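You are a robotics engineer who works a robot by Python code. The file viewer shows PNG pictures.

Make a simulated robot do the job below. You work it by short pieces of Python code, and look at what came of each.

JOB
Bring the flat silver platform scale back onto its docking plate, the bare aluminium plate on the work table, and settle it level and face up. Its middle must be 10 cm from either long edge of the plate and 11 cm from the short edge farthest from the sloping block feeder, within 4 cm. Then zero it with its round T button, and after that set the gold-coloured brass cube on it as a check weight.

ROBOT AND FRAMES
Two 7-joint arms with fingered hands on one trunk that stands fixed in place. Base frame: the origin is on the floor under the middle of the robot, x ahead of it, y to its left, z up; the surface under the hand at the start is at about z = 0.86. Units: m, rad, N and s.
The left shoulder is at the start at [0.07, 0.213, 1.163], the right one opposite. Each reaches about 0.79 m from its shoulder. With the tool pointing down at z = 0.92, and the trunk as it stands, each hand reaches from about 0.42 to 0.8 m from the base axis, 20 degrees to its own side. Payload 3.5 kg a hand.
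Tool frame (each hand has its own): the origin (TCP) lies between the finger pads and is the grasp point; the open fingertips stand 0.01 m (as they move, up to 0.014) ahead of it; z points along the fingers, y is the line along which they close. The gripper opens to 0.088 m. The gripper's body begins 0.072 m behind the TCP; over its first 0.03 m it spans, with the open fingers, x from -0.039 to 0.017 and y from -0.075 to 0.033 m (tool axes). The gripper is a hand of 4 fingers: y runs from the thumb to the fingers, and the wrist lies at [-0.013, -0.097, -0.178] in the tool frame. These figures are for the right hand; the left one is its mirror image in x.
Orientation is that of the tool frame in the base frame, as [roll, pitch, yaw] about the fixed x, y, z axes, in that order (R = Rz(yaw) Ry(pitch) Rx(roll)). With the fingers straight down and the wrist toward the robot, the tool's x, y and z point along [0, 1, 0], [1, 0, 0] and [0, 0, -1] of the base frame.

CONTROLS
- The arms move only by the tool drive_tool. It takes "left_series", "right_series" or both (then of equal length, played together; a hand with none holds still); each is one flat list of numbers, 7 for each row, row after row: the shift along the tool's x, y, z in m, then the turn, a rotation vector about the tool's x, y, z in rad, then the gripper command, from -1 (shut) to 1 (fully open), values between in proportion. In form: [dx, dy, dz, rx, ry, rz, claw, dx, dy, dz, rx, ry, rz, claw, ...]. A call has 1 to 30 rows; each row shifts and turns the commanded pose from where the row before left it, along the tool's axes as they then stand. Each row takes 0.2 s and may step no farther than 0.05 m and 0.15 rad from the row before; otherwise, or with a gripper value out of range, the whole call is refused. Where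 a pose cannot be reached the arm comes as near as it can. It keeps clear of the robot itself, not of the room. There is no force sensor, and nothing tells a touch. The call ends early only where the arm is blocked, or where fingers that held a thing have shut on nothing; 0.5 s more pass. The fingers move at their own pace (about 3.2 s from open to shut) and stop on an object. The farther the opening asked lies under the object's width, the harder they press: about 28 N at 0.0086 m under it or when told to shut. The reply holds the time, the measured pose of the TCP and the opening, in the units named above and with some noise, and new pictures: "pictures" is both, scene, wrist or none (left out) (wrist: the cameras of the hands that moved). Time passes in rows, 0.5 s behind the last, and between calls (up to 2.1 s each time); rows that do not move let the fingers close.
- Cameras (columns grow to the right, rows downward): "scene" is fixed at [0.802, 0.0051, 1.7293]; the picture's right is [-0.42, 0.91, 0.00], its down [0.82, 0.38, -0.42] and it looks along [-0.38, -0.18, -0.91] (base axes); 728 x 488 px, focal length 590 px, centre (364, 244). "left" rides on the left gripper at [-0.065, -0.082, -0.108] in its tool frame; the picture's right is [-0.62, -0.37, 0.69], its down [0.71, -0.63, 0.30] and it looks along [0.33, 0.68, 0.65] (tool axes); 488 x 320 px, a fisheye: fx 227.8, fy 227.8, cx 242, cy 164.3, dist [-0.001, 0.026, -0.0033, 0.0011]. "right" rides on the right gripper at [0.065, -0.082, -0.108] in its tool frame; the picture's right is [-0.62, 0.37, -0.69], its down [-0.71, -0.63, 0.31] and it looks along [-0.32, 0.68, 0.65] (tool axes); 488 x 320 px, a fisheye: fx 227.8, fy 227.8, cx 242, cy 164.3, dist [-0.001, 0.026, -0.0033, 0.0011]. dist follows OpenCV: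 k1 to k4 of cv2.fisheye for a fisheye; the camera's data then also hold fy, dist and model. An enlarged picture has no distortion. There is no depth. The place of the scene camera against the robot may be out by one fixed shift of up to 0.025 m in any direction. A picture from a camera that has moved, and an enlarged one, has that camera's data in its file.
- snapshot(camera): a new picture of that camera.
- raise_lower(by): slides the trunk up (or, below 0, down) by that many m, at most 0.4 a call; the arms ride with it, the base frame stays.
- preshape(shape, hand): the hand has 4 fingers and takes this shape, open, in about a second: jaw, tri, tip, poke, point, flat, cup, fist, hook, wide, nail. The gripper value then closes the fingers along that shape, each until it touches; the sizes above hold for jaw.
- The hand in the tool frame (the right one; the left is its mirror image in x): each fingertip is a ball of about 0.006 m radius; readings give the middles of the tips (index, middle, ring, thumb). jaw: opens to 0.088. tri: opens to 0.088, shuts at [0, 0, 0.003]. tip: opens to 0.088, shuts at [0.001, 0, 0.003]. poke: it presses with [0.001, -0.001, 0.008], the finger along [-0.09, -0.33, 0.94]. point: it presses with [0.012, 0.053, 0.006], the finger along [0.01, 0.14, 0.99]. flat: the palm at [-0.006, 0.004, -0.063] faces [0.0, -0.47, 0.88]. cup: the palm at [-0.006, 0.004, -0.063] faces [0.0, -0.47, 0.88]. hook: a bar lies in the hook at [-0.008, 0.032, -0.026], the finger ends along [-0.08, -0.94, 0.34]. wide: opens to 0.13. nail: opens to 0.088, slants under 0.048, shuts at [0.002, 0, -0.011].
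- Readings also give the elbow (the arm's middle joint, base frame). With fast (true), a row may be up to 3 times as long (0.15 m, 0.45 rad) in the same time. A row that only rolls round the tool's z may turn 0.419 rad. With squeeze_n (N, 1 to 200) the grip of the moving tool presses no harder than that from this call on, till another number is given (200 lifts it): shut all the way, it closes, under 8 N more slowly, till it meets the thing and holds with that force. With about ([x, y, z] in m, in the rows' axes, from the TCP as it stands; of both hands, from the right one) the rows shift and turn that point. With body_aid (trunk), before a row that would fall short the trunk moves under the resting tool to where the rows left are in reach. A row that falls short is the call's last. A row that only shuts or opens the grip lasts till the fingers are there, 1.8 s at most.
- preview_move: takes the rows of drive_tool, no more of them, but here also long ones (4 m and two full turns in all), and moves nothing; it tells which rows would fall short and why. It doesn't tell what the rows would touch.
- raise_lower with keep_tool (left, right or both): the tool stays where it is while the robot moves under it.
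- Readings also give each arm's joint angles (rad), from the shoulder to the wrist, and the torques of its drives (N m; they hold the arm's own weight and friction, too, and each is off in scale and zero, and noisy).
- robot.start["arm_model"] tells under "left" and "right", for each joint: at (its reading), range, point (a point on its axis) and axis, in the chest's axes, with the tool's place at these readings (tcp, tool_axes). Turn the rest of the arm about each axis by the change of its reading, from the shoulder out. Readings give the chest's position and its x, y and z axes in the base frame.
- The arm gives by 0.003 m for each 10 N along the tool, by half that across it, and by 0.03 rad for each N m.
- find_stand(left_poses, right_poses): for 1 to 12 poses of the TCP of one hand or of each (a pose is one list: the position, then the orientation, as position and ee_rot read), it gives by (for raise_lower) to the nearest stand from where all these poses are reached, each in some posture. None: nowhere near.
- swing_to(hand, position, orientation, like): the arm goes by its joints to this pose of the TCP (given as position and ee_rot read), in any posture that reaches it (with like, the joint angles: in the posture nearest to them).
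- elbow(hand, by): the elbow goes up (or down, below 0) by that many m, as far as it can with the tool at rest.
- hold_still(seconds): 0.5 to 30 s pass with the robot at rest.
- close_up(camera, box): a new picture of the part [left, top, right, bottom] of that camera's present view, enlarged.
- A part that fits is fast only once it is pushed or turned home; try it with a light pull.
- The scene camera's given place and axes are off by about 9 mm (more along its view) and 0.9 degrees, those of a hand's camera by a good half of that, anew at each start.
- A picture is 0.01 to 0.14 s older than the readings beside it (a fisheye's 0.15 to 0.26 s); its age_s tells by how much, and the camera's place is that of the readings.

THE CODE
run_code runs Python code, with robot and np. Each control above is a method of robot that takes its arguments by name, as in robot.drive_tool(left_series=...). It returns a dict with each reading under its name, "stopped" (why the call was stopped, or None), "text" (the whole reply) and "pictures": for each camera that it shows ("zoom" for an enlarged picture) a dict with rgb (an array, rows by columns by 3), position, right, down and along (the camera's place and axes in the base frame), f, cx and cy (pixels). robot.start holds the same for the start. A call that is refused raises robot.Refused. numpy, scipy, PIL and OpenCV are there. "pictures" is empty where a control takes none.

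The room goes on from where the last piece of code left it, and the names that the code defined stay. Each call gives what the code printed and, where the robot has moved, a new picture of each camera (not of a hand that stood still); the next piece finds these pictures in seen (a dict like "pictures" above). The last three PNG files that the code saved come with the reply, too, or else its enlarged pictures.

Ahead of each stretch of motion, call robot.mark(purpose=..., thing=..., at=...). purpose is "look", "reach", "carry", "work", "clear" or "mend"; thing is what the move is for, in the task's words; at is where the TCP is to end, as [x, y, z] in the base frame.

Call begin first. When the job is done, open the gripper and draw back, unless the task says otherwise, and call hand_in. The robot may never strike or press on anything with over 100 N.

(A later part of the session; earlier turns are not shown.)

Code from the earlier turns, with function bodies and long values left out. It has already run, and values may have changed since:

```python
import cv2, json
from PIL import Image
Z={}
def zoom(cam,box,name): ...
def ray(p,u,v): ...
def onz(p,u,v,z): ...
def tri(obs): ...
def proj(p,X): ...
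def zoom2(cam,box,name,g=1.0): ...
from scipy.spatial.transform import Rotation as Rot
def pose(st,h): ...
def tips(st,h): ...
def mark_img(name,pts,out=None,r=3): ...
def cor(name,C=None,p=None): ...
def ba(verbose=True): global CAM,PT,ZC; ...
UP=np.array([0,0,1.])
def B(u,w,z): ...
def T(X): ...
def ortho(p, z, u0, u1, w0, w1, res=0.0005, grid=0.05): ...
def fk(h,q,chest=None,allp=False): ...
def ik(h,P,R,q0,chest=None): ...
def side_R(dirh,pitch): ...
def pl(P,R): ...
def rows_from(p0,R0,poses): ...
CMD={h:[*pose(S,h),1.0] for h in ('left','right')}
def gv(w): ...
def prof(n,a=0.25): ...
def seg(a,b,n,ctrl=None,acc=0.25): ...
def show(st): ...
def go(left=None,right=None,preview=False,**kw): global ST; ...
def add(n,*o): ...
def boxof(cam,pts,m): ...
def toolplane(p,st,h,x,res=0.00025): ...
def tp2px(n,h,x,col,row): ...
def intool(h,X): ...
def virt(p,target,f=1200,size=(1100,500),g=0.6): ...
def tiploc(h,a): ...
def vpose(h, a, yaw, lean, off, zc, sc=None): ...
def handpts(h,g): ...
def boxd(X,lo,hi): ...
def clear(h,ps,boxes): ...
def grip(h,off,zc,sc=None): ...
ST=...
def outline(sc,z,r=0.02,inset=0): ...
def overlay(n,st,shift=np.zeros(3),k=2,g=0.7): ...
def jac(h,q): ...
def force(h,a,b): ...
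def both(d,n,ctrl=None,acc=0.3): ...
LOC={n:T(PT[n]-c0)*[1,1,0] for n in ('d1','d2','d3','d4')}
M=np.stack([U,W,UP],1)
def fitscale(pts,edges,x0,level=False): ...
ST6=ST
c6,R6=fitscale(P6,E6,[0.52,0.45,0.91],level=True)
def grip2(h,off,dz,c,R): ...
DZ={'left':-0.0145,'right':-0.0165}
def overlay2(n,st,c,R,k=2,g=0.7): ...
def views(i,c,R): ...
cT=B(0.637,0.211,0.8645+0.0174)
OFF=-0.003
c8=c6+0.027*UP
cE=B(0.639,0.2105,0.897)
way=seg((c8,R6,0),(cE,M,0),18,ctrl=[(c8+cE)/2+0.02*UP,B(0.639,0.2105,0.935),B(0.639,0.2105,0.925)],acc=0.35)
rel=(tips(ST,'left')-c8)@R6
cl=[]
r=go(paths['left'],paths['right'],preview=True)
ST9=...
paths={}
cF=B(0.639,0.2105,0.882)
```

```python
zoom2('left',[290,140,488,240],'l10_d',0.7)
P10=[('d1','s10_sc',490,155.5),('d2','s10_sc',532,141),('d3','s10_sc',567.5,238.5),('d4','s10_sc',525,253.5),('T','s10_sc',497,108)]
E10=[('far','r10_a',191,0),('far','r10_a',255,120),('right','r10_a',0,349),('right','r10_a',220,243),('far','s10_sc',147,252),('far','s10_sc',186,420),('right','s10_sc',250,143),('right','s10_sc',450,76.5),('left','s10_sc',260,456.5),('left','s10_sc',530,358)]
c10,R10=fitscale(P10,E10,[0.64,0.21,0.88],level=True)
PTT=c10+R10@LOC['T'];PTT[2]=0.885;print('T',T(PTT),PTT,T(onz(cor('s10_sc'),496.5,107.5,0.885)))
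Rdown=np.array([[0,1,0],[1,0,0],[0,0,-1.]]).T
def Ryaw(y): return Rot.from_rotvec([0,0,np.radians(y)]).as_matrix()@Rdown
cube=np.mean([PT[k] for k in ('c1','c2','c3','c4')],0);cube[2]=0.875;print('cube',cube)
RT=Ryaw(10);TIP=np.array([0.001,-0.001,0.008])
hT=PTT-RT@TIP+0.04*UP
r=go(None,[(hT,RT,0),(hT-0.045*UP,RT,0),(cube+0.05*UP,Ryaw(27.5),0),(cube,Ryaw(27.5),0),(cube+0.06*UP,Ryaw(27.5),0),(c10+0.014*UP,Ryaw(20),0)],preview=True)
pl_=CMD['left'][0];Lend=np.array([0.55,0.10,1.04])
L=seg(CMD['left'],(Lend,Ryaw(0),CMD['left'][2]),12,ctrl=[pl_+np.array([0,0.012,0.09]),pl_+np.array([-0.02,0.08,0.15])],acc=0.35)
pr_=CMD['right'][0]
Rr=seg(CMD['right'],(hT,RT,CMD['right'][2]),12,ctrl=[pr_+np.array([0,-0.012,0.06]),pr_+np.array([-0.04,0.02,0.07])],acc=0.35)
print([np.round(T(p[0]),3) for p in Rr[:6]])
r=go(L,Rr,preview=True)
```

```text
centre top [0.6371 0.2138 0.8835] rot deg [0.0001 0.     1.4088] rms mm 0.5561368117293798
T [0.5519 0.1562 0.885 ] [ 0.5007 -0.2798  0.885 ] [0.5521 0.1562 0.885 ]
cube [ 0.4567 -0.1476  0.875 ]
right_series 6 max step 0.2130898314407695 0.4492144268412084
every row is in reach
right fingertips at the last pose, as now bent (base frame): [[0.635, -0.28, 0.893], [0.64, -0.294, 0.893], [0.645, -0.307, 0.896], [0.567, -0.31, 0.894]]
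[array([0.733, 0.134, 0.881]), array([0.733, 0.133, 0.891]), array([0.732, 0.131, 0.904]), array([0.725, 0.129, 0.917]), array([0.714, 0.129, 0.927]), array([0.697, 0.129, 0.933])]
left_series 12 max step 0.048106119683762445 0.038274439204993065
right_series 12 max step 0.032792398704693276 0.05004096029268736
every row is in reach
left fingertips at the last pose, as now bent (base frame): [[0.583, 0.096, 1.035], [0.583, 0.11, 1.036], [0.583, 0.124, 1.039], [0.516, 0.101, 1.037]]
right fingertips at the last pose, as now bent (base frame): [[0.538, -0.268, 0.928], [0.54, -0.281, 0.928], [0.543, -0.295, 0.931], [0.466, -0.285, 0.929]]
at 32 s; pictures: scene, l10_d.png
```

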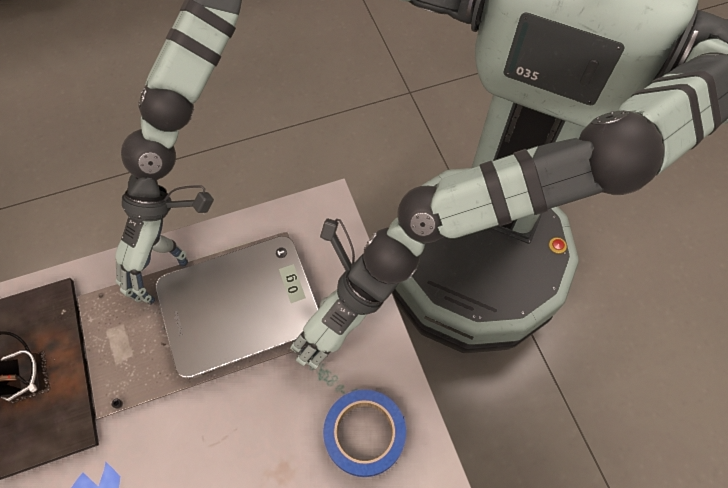

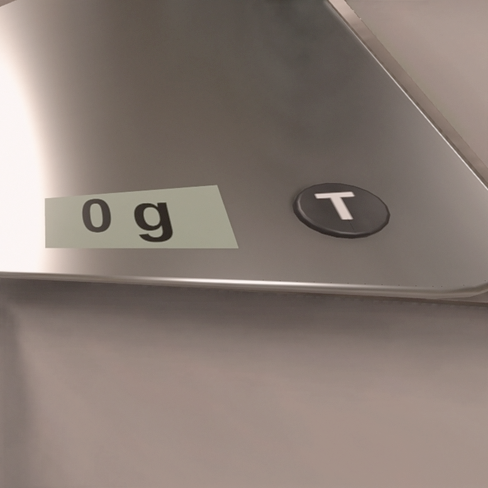

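```python
print('T tri',tri([(cor('s10_sc'),496.5,107.5),(cor('l10_d'),341,208)]))
robot.mark(purpose='reach',thing='round T button',at=[float(v) for v in hT])
go(L,Rr)
ST=robot.preshape(shape='poke',hand='right');show(ST);ST11=ST
zoom2('right',[160,130,300,270],'r11_a',0.7);zoom2('scene',[240,200,330,290],'s11_a')
mark_img('r11_a',[PTT])
print(proj(cor('r11_a'),[PTT,tips(ST,'right')[0]]),proj(cor('s11_a'),[PTT,tips(ST,'right')[0]]))
```

```text
T tri (array([ 0.5003, -0.2805,  0.8839]), array([0.0002, 0.0002]))
t 34.4 stopped None chest [0.0032, -0.0004, 1.1033]
left uwz [0.3168 0.46   1.0406] err [-0.0014  0.0004  0.0006] rot err [0.0026 0.     0.0048] w 0.0539
   q [2.503, 0.298, 0.862, 1.751, 0.911, -0.166, -0.166] tau [11.92, -0.2, 3.35, -4.68, -0.06, 0.37, 0.0] elbow [0.2551, 0.2792, 1.325]
   tips [[-0.0049, 0.0333, 0.0039], [0.0087, 0.0333, 0.0034], [0.023, 0.0324, -0.0003], [0.0007, -0.0342, 0.0024]]
right uwz [0.5526 0.157  0.9316] err [-0.0007  0.0006 -0.0014] rot err [0.0036 0.003  0.0053] w 0.0611
   q [2.677, 0.667, 0.159, 2.066, 0.342, 0.037, -0.651] tau [9.18, -5.37, 4.35, -3.33, -0.73, 0.22, -0.04] elbow [0.2007, -0.3897, 1.2999]
   tips [[0.0056, 0.0363, 0.003], [-0.0084, 0.0369, 0.0038], [-0.0234, 0.0376, 0.0006], [-0.0001, -0.0364, 0.0015]]
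t 36.0 stopped None chest [0.0032, -0.0004, 1.1033]
left uwz [0.3184 0.4576 1.0391] err [ 0.0002 -0.0021 -0.0009] rot err [0.0026 0.     0.0048] w 0.0539
   q [2.503, 0.297, 0.862, 1.751, 0.913, -0.166, -0.162] tau [11.42, 0.93, 3.63, -4.38, -0.22, 0.48, 0.08] elbow [0.2566, 0.2779, 1.3218]
   tips [[-0.0049, 0.0333, 0.0039], [0.0087, 0.0333, 0.0034], [0.023, 0.0324, -0.0003], [0.0007, -0.0342, 0.0024]]
right uwz [0.5525 0.1566 0.9317] err [-0.0009  0.0002 -0.0013] rot err [0.0036 0.003  0.0053] w 0.0001
   q [2.679, 0.668, 0.157, 2.068, 0.342, 0.035, -0.651] tau [9.73, -5.02, 4.36, -3.43, -0.54, 0.3, -0.05] elbow [0.2007, -0.3897, 1.2999]
   tips [[0.0013, 0.0056, 0.0039], [-0.0072, -0.0035, -0.0376], [-0.0203, -0.0051, -0.0407], [0.0111, 0.0021, -0.0326]]
[[140.8883 296.5823]
 [263.7664 243.0704]] [[343.736  284.6044]
 [321.0491 238.927 ]]
at 36 s; pictures: scene, right, left, s11_a.png, r11_a.png
```

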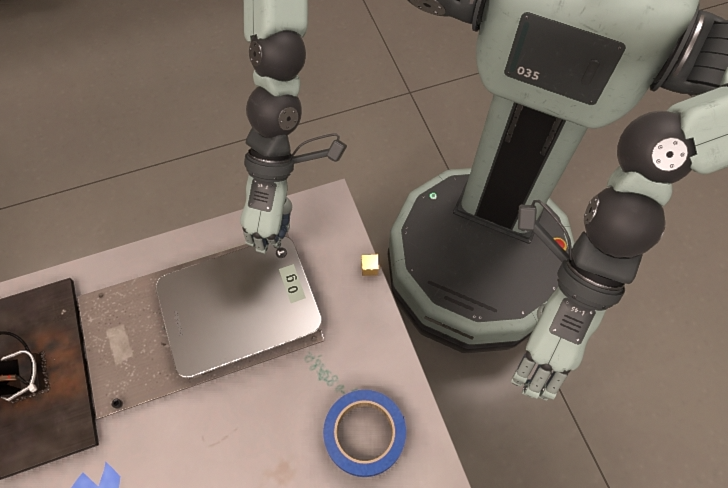

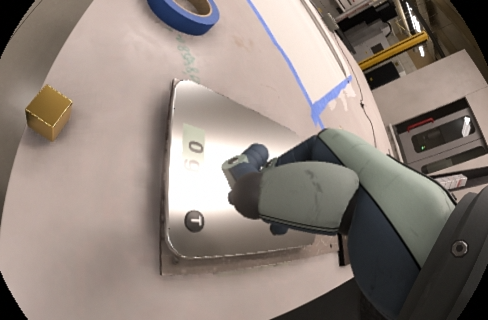

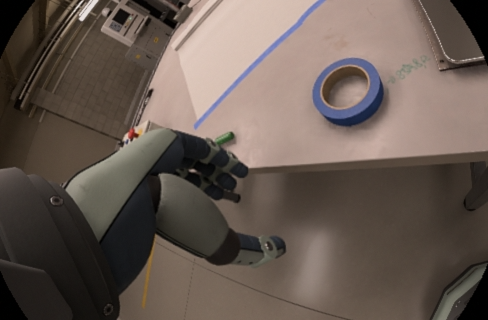

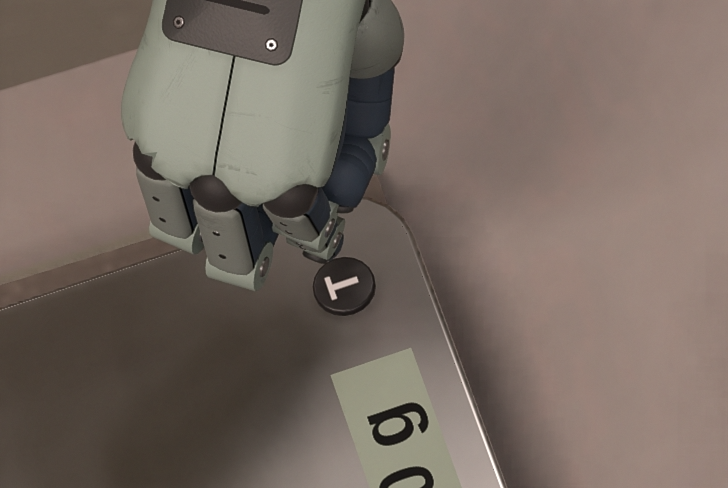

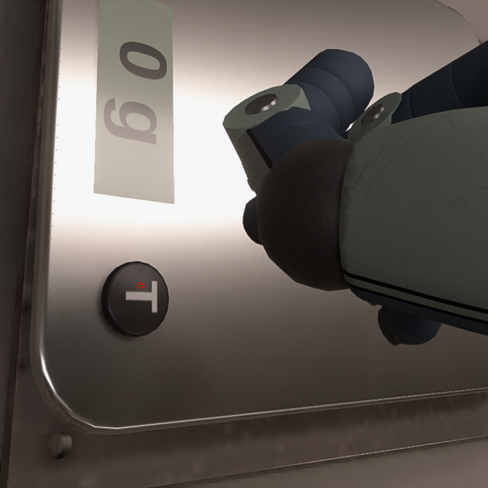

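```python
X,e=tri([(cor('s11_a'),343.5,285),(cor('r11_a'),137,298),(cor('l10_d'),341,208)]);print(X,e,onz(cor('r11_a'),137,298,0.884))
PTT=X
CMD['right'][2]=1.0
TIP=np.array([0.0013,0.0045,0.0092])
touch=PTT-RT@TIP
Rr=seg(CMD['right'],(touch+0.004*UP,RT,1.0),4,acc=0.3)+seg((touch+0.004*UP,RT,1.0),(touch-0.0035*UP,RT,1.0),3,acc=0.1)
robot.mark(purpose='work',thing='round T button',at=[float(v) for v in Rr[-1][0]])
go(None,Rr)
ST12=ST;print(force('right',ST11,ST),tips(ST,'right')[0]-PTT)
zoom2('right',[180,90,280,240],'r12_a',0.7);zoom2('right',[205,175,255,225],'r12_b',0.5);zoom2('scene',[240,220,330,310],'s12_a');
```

```text
[ 0.5004 -0.2801  0.8841] [0.0002 0.0004 0.0004] [ 0.5003 -0.2796  0.884 ]
t 37.9 stopped None chest [0.0029, 0.0, 1.1031]
left uwz [0.318  0.4574 1.0393] err [-0.0002 -0.0022 -0.0007] rot err [ 0.0006 -0.001   0.0048] w 0.0539
   q [2.503, 0.297, 0.862, 1.749, 0.911, -0.166, -0.164] tau [11.16, 0.59, 3.64, -4.58, -0.25, 0.36, 0.04] elbow [0.2566, 0.2779, 1.3218]
   tips [[-0.0049, 0.0333, 0.0039], [0.0087, 0.0333, 0.0034], [0.023, 0.0324, -0.0003], [0.0007, -0.0342, 0.0024]]
right uwz [0.5502 0.1531 0.8922] err [-0.0002  0.0018  0.0024] rot err [-0.0016  0.001   0.0023] w 0.0001
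   q [2.571, 0.693, 0.143, 2.08, 0.279, 0.148, -0.693] tau [6.06, -4.54, 2.71, -0.95, -0.02, -0.44, -0.04] elbow [0.2174, -0.3997, 1.2809]
   tips [[0.0028, -0.001, 0.0021], [-0.0067, -0.0034, -0.04], [-0.0219, -0.0055, -0.0461], [0.0052, -0.0035, -0.0351]]
[-0.2387  1.6615 -8.9126] [-0.0045  0.0019  0.006 ]
at 38 s; pictures: scene, right, r12_a.png, r12_b.png, s12_a.png
```

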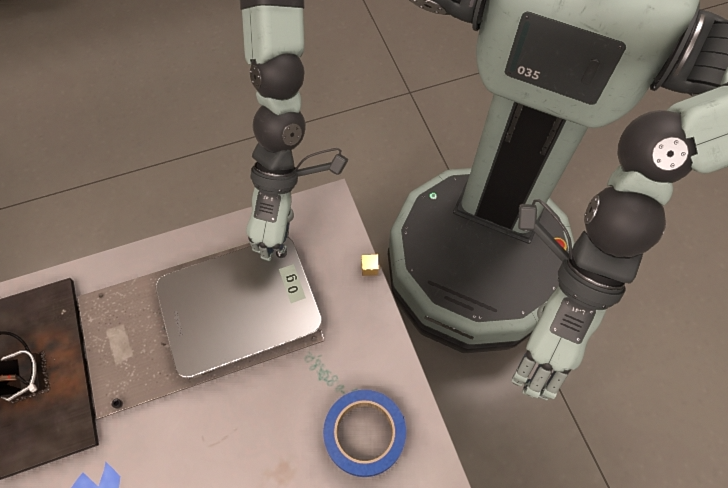

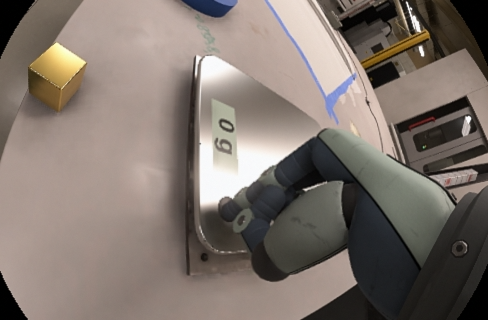

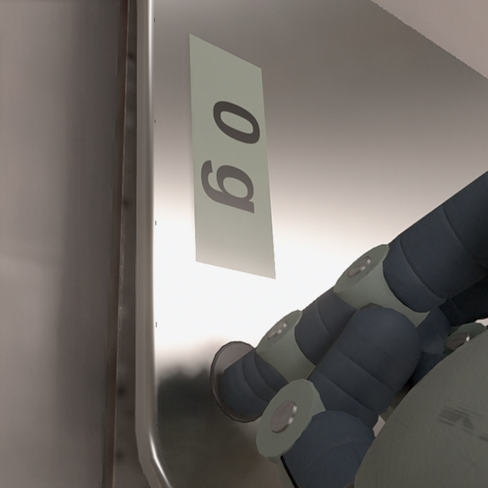

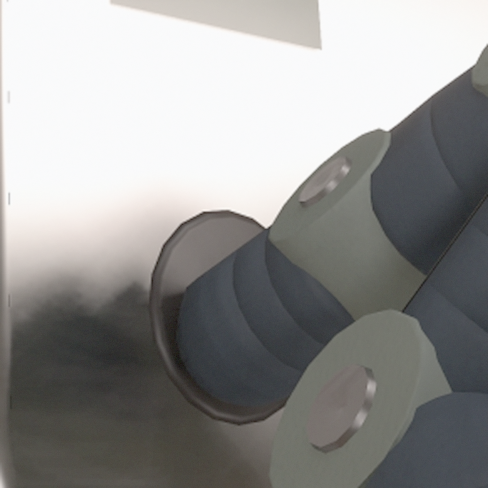

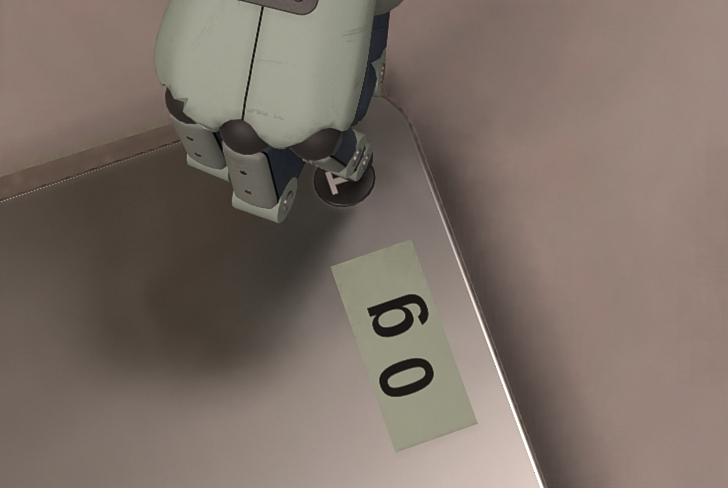

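```python
RC=Ryaw(27.5)
GOFF=np.array([-0.002,0,0.003])
gC=cube-RC@GOFF
p0=CMD['right'][0]
Rr=seg(CMD['right'],(gC+0.055*UP,RC,1.0),10,ctrl=[p0+0.06*UP,gC+0.08*UP],acc=0.35)
robot.mark(purpose='reach',thing='brass cube',at=[float(v) for v in gC])
go(None,Rr)
ST=robot.preshape(shape='tri',hand='right');show(ST);ST13=ST
zoom2('right',[140,160,260,280],'r13_a',0.7);zoom2('scene',[320,225,440,305],'s13_a');zoom2('scene',[240,220,330,310],'s13_b');
print(proj(cor('r13_a'),[PT[k] for k in ('c1','c2','c3','c4')]))
```

```text
t 40.4 stopped None chest [0.0031, -0.0014, 1.1024]
left uwz [0.3181 0.4579 1.039 ] err [-0.0001 -0.0017 -0.001 ] rot err [ 0.0026 -0.001   0.0048] w 0.0539
   q [2.505, 0.297, 0.862, 1.751, 0.913, -0.168, -0.164] tau [11.83, 0.86, 3.61, -4.3, -0.24, 0.4, 0.08] elbow [0.2576, 0.276, 1.3207]
   tips [[-0.0049, 0.0333, 0.0039], [0.0087, 0.0333, 0.0034], [0.023, 0.0324, -0.0003], [0.0007, -0.0342, 0.0024]]
right uwz [0.425  0.219  0.9314] err [-0.0004 -0.0002 -0.0016] rot err [ 0.0016 -0.001   0.0078] w 0.0001
   q [2.627, 0.48, 0.391, 2.26, 0.297, 0.124, -0.572] tau [9.51, -1.59, 3.5, -3.0, -0.62, 0.39, -0.06] elbow [0.2245, -0.339, 1.3229]
   tips [[0.0021, 0.0005, 0.0018], [-0.0067, -0.0034, -0.04], [-0.0219, -0.0055, -0.0461], [0.0052, -0.0035, -0.0351]]
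t 41.3 stopped None chest [0.0031, -0.0015, 1.1024]
left uwz [0.3182 0.4579 1.039 ] err [-0.     -0.0017 -0.001 ] rot err [ 0.0026 -0.001   0.0048] w 0.0539
   q [2.505, 0.297, 0.862, 1.749, 0.913, -0.168, -0.164] tau [11.8, 0.64, 3.6, -4.48, -0.15, 0.42, 0.05] elbow [0.2576, 0.276, 1.3207]
   tips [[-0.0049, 0.0333, 0.0039], [0.0087, 0.0333, 0.0034], [0.023, 0.0324, -0.0003], [0.0007, -0.0342, 0.0024]]
right uwz [0.4253 0.2189 0.9314] err [-0.0002 -0.0002 -0.0016] rot err [ 0.0016 -0.001   0.0078] w 0.0833
   q [2.627, 0.48, 0.391, 2.26, 0.297, 0.124, -0.572] tau [9.64, -1.98, 3.66, -2.95, -0.6, 0.33, -0.02] elbow [0.2245, -0.339, 1.3229]
   tips [[0.0057, 0.0464, 0.0032], [-0.0081, 0.0458, 0.004], [-0.0219, -0.0055, -0.0461], [0.0005, -0.0477, 0.0019]]
[[281.7557 309.9044]
 [200.7894 241.8032]
 [260.2137 152.4621]
 [330.9293 219.0582]]
at 41 s; pictures: scene, right, r13_a.png, s13_a.png, s13_b.png
```

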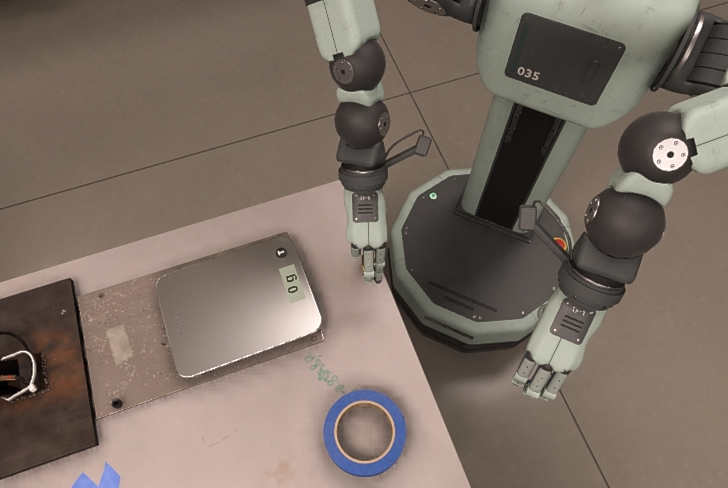

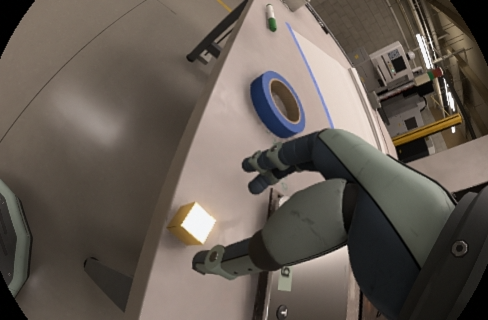

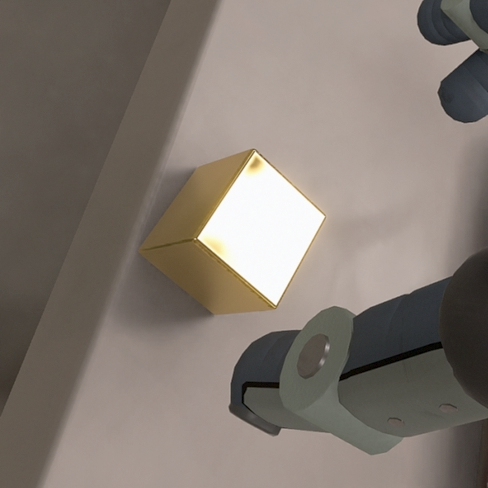

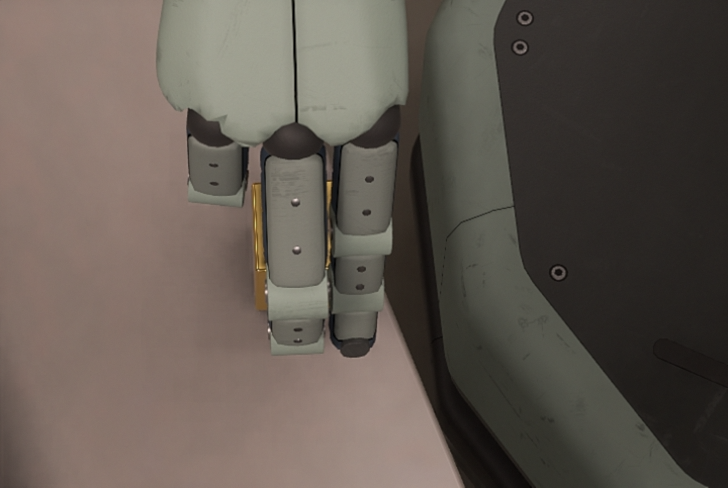

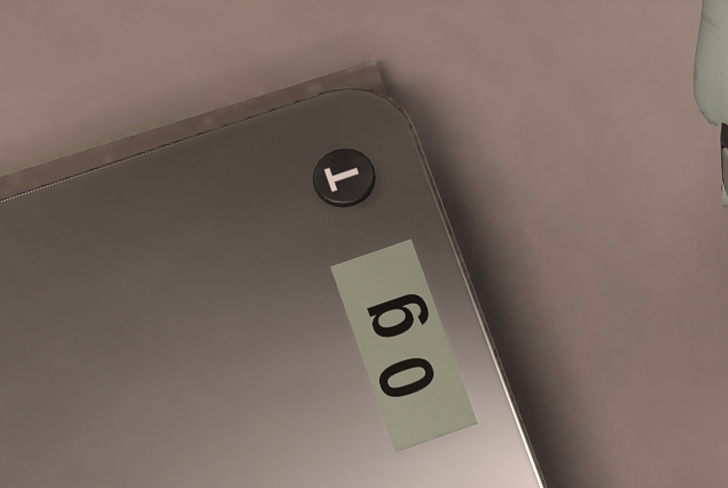

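```python
a=Z['s12_a']['rgb'];b=Z['s13_b']['rgb']
Image.fromarray(np.hstack([cv2.resize(x[135:220,300:390],None,fx=7,fy=7,interpolation=cv2.INTER_CUBIC) for x in (a,b)])).save('cmp.png')
def shift(box):
    x0,y0,x1,y1=box;k=8
    A=cv2.resize(a[y0:y1,x0:x1,1],None,fx=k,fy=k,interpolation=cv2.INTER_CUBIC);Bm=cv2.resize(b[y0-6:y1+6,x0-6:x1+6,1],None,fx=k,fy=k,interpolation=cv2.INTER_CUBIC)
    m=cv2.matchTemplate(Bm,A,cv2.TM_CCOEFF_NORMED);_,v,_,l=cv2.minMaxLoc(m);return 6-np.array(l)/k,v
print('T glyph',shift((325,184,342,198)),'display',shift((370,350,440,405)))
print('px per mm down',np.diff(proj(cor('s13_b'),[PTT,PTT-0.001*UP]),axis=0))
cs=[onz(cor('r13_a'),u,v,0.885) for u,v in ((276,308),(195,239),(253,149),(326,216))];print(np.mean(cs,0),cube,[np.linalg.norm(cs[i]-cs[i-1]) for i in range(4)])
```

```text
T glyph (array([0.875, 3.   ]), 0.9975042939186096) display (array([0., 0.]), 0.9995158314704895)
px per mm down [[0.4273 1.4801]]
[ 0.4562 -0.1466  0.885 ] [ 0.4567 -0.1476  0.875 ] [np.float64(0.024506079159169945), np.float64(0.024481676158150906), np.float64(0.02423941539295806), np.float64(0.024849035253959456)]
at 41 s; pictures: cmp.png
```

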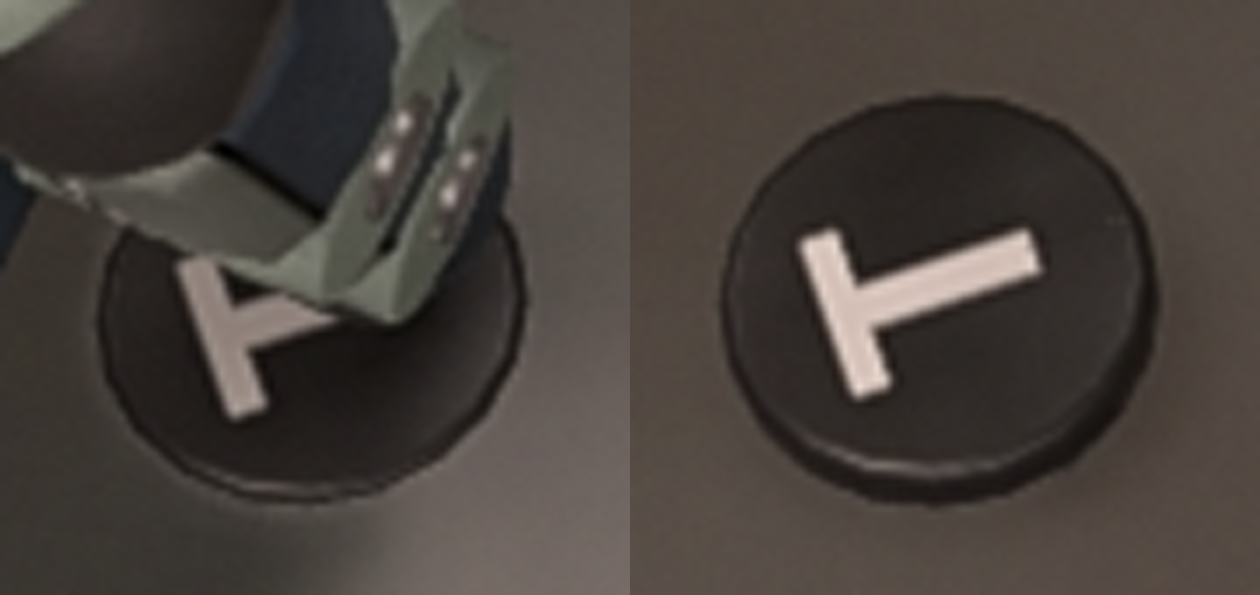

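```python
cube=np.array([0.4564,-0.147,0.8755]);gC=cube-RC@GOFF
Rr=seg(CMD['right'],(gC,RC,gv(0.038)),9,acc=0.3)
Rr.append((gC,RC,-1.0))
go(None,Rr,squeeze_n=12)
ST14=ST;print(tips(ST,'right')-cube)
zoom2('right',[170,130,300,260],'r14_a',0.7);zoom2('scene',[320,225,440,305],'s14_a');
```

```text
t 46.6 stopped None chest [0.0033, -0.0015, 1.1024]
left uwz [0.3182 0.4579 1.039 ] err [-0.     -0.0017 -0.001 ] rot err [ 0.0026 -0.001   0.0048] w 0.0539
   q [2.505, 0.297, 0.864, 1.751, 0.913, -0.168, -0.164] tau [11.58, 0.65, 3.38, -3.7, -0.19, 0.45, 0.04] elbow [0.2576, 0.276, 1.3207]
   tips [[-0.0049, 0.0333, 0.0039], [0.0087, 0.0333, 0.0034], [0.023, 0.0324, -0.0003], [0.0007, -0.0342, 0.0024]]
right uwz [0.4245 0.22   0.8762] err [-0.0003  0.0006 -0.0023] rot err [ 0.0036 -0.     -0.0022] w 0.0195
   q [2.447, 0.469, 0.367, 2.244, 0.225, 0.279, -0.648] tau [10.61, -1.69, 3.75, -2.09, -0.59, 0.29, -0.02] elbow [0.2603, -0.3374, 1.2919]
   tips [[0.0083, 0.0138, 0.0045], [-0.007, 0.0156, 0.0035], [-0.0215, -0.0057, -0.0518], [0.0006, -0.0188, 0.0015]]
[[ 0.0077  0.0161 -0.0038]
 [ 0.0164  0.0034 -0.0029]
 [ 0.0044 -0.0192  0.0525]
 [-0.0176 -0.0058 -0.0007]]
at 47 s; pictures: scene, right, r14_a.png, s14_a.png
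```

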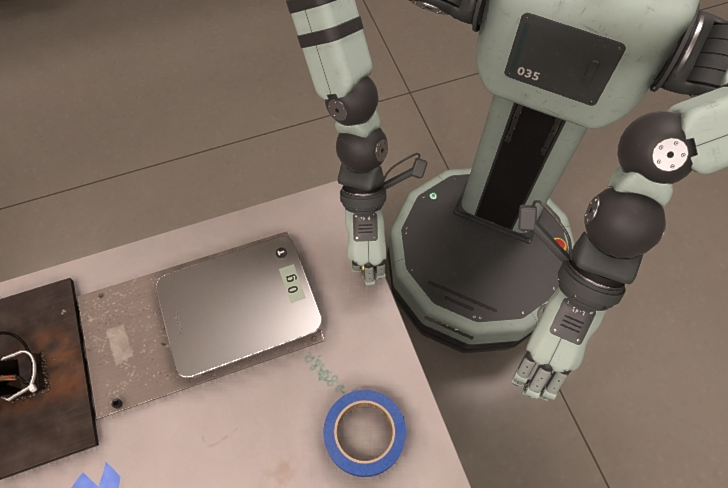

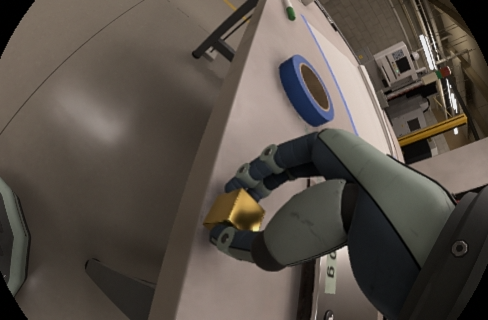

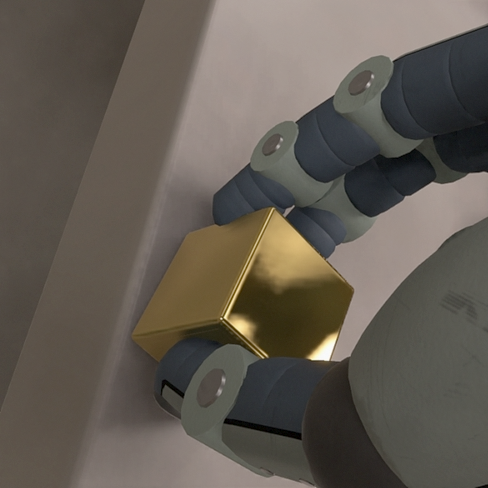

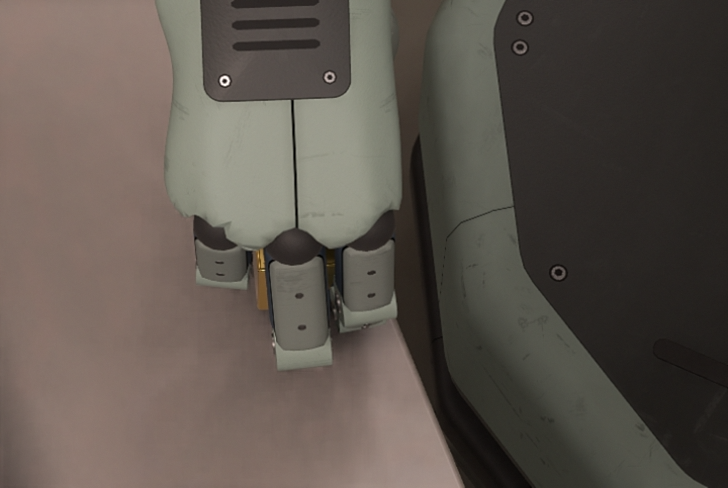

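```python
tgt=np.array([c10[0],c10[1],cube[2]+0.0212]);RP=Ryaw(27.5)
gP=tgt-RP@GOFF
Rr=seg(CMD['right'],(gP,RP,-1.0),15,ctrl=[gC+0.07*UP,gC+0.07*UP+0.3*(gP-gC),gP+0.05*UP,gP+0.03*UP],acc=0.4)
robot.mark(purpose='carry',thing='brass cube',at=[float(v) for v in gP])
go(None,Rr)
ST15=ST
zoom2('right',[170,130,300,260],'r15_a',0.7);zoom2('scene',[150,225,340,385],'s15_a');
```

```text
t 49.9 stopped None chest [0.0027, -0.0009, 1.1036]
left uwz [0.3185 0.4575 1.0392] err [ 0.0003 -0.0021 -0.0008] rot err [0.0026 0.     0.0048] w 0.0539
   q [2.506, 0.298, 0.864, 1.752, 0.913, -0.168, -0.162] tau [11.22, 0.39, 3.53, -4.27, -0.17, 0.44, 0.06] elbow [0.2587, 0.2782, 1.3217]
   tips [[-0.0049, 0.0333, 0.0039], [0.0087, 0.0333, 0.0034], [0.023, 0.0324, -0.0003], [0.0007, -0.0342, 0.0024]]
right uwz [0.6355 0.2152 0.8989] err [ 0.0003  0.0008 -0.0008] rot err [-0.0036 -0.006   0.0048] w 0.0199
   q [2.293, 0.604, 0.232, 1.511, 0.072, -0.314, -0.96] tau [13.02, -3.65, 3.8, -3.24, -0.74, 0.16, -0.04] elbow [0.2721, -0.3761, 1.242]
   tips [[0.0066, 0.0142, 0.0027], [-0.0076, 0.0139, 0.0031], [-0.0215, -0.0043, -0.055], [0.0006, -0.0188, 0.0015]]
at 50 s; pictures: scene, right, r15_a.png, s15_a.png
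```

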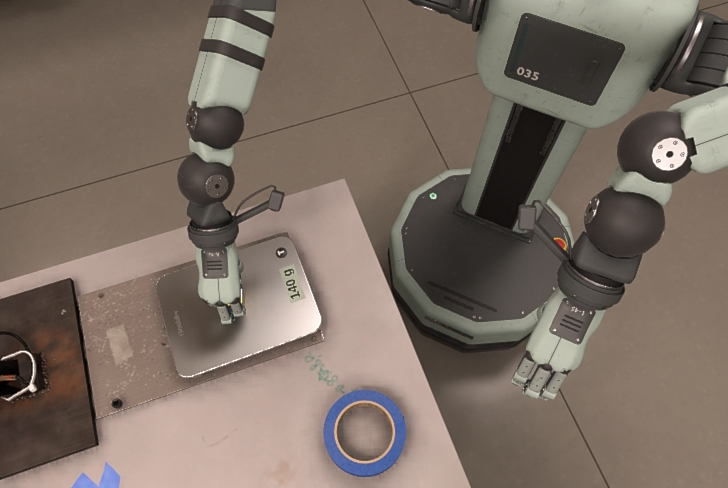

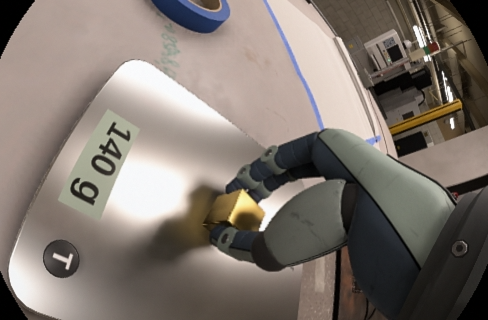

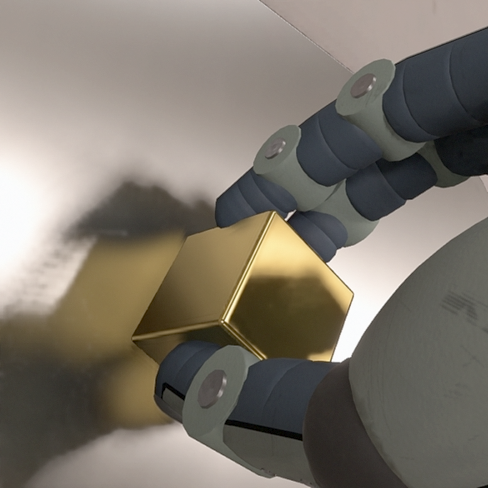

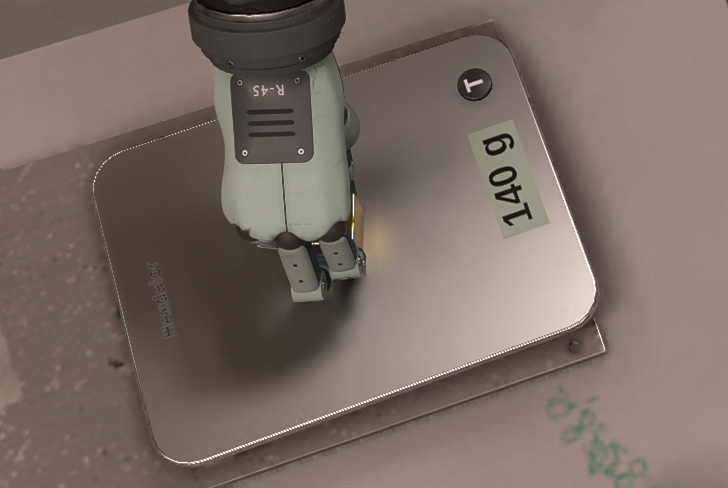

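```python
end=np.array([0.52,-0.36,1.04])
o=(gP,RP,gv(0.048))
Rr=[o]+seg(o,(end,Ryaw(15),1.0),9,ctrl=[gP+0.1*UP],acc=0.35)
robot.mark(purpose='clear',thing='brass cube',at=[float(v) for v in end])
go(None,Rr)
zoom2('scene',[130,215,340,385],'s16_a');zoom2('scene',[290,370,440,488],'s16_b')
Image.fromarray(ortho(cor('s16_a'),0.8815,0.5,0.78,0.08,0.34)).save('o1.png')
print('roll',T(onz(cor('s0'),365,430,0.887)))
```

```text
t 53.6 stopped None chest [0.0023, -0.0009, 1.1038]
left uwz [0.3187 0.458  1.0389] err [ 0.0005 -0.0016 -0.0011] rot err [0.0026 0.     0.0048] w 0.0539
   q [2.503, 0.297, 0.862, 1.749, 0.913, -0.168, -0.164] tau [11.43, -0.14, 3.76, -3.68, -0.12, 0.48, 0.09] elbow [0.2565, 0.2752, 1.3206]
   tips [[-0.0049, 0.0333, 0.0039], [0.0087, 0.0333, 0.0034], [0.023, 0.0324, -0.0003], [0.0007, -0.0342, 0.0024]]
right uwz [0.6206 0.1148 1.0388] err [-0.0016  0.0016 -0.0012] rot err [-0.0004 -0.001   0.0056] w 0.0815
   q [2.902, 0.702, 0.042, 1.766, 0.368, -0.443, -0.887] tau [9.16, -6.99, 4.59, -3.99, -0.64, 0.31, 0.02] elbow [0.1512, -0.4026, 1.3165]
   tips [[0.0079, 0.0484, 0.0023], [-0.0069, 0.0498, 0.003], [-0.021, -0.0062, -0.048], [-0.0002, -0.0501, 0.0002]]
roll [0.5205 0.4517 0.887 ]
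at 54 s; pictures: scene, right, s16_a.png, s16_b.png, o1.png
```

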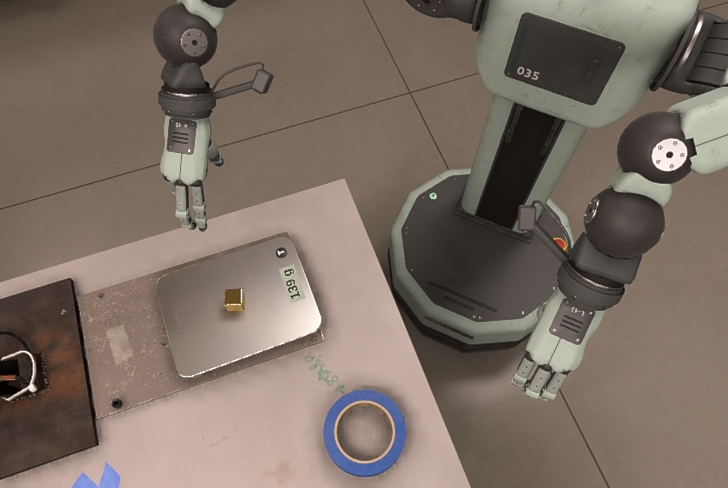

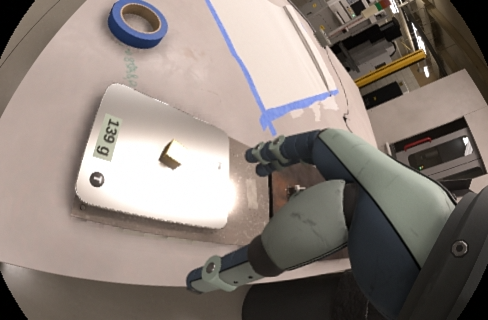

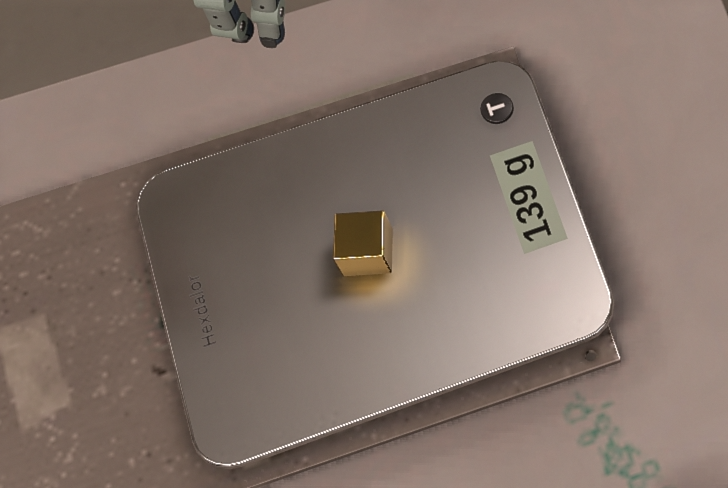

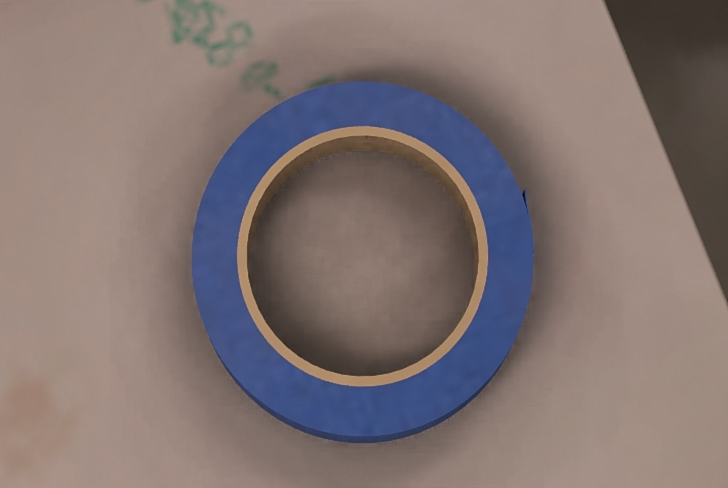

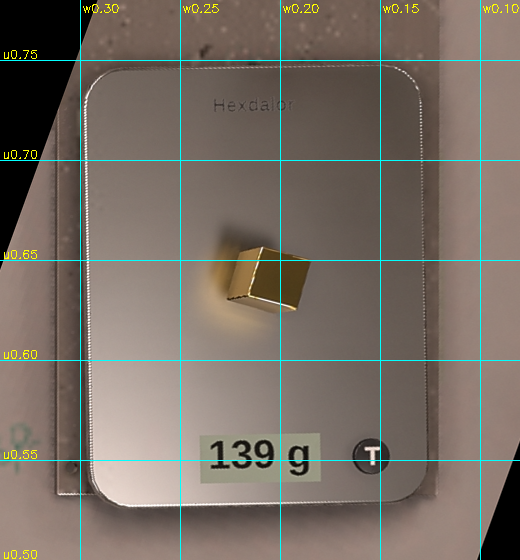

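Request:
hand_in()

```text
Handed in.
```

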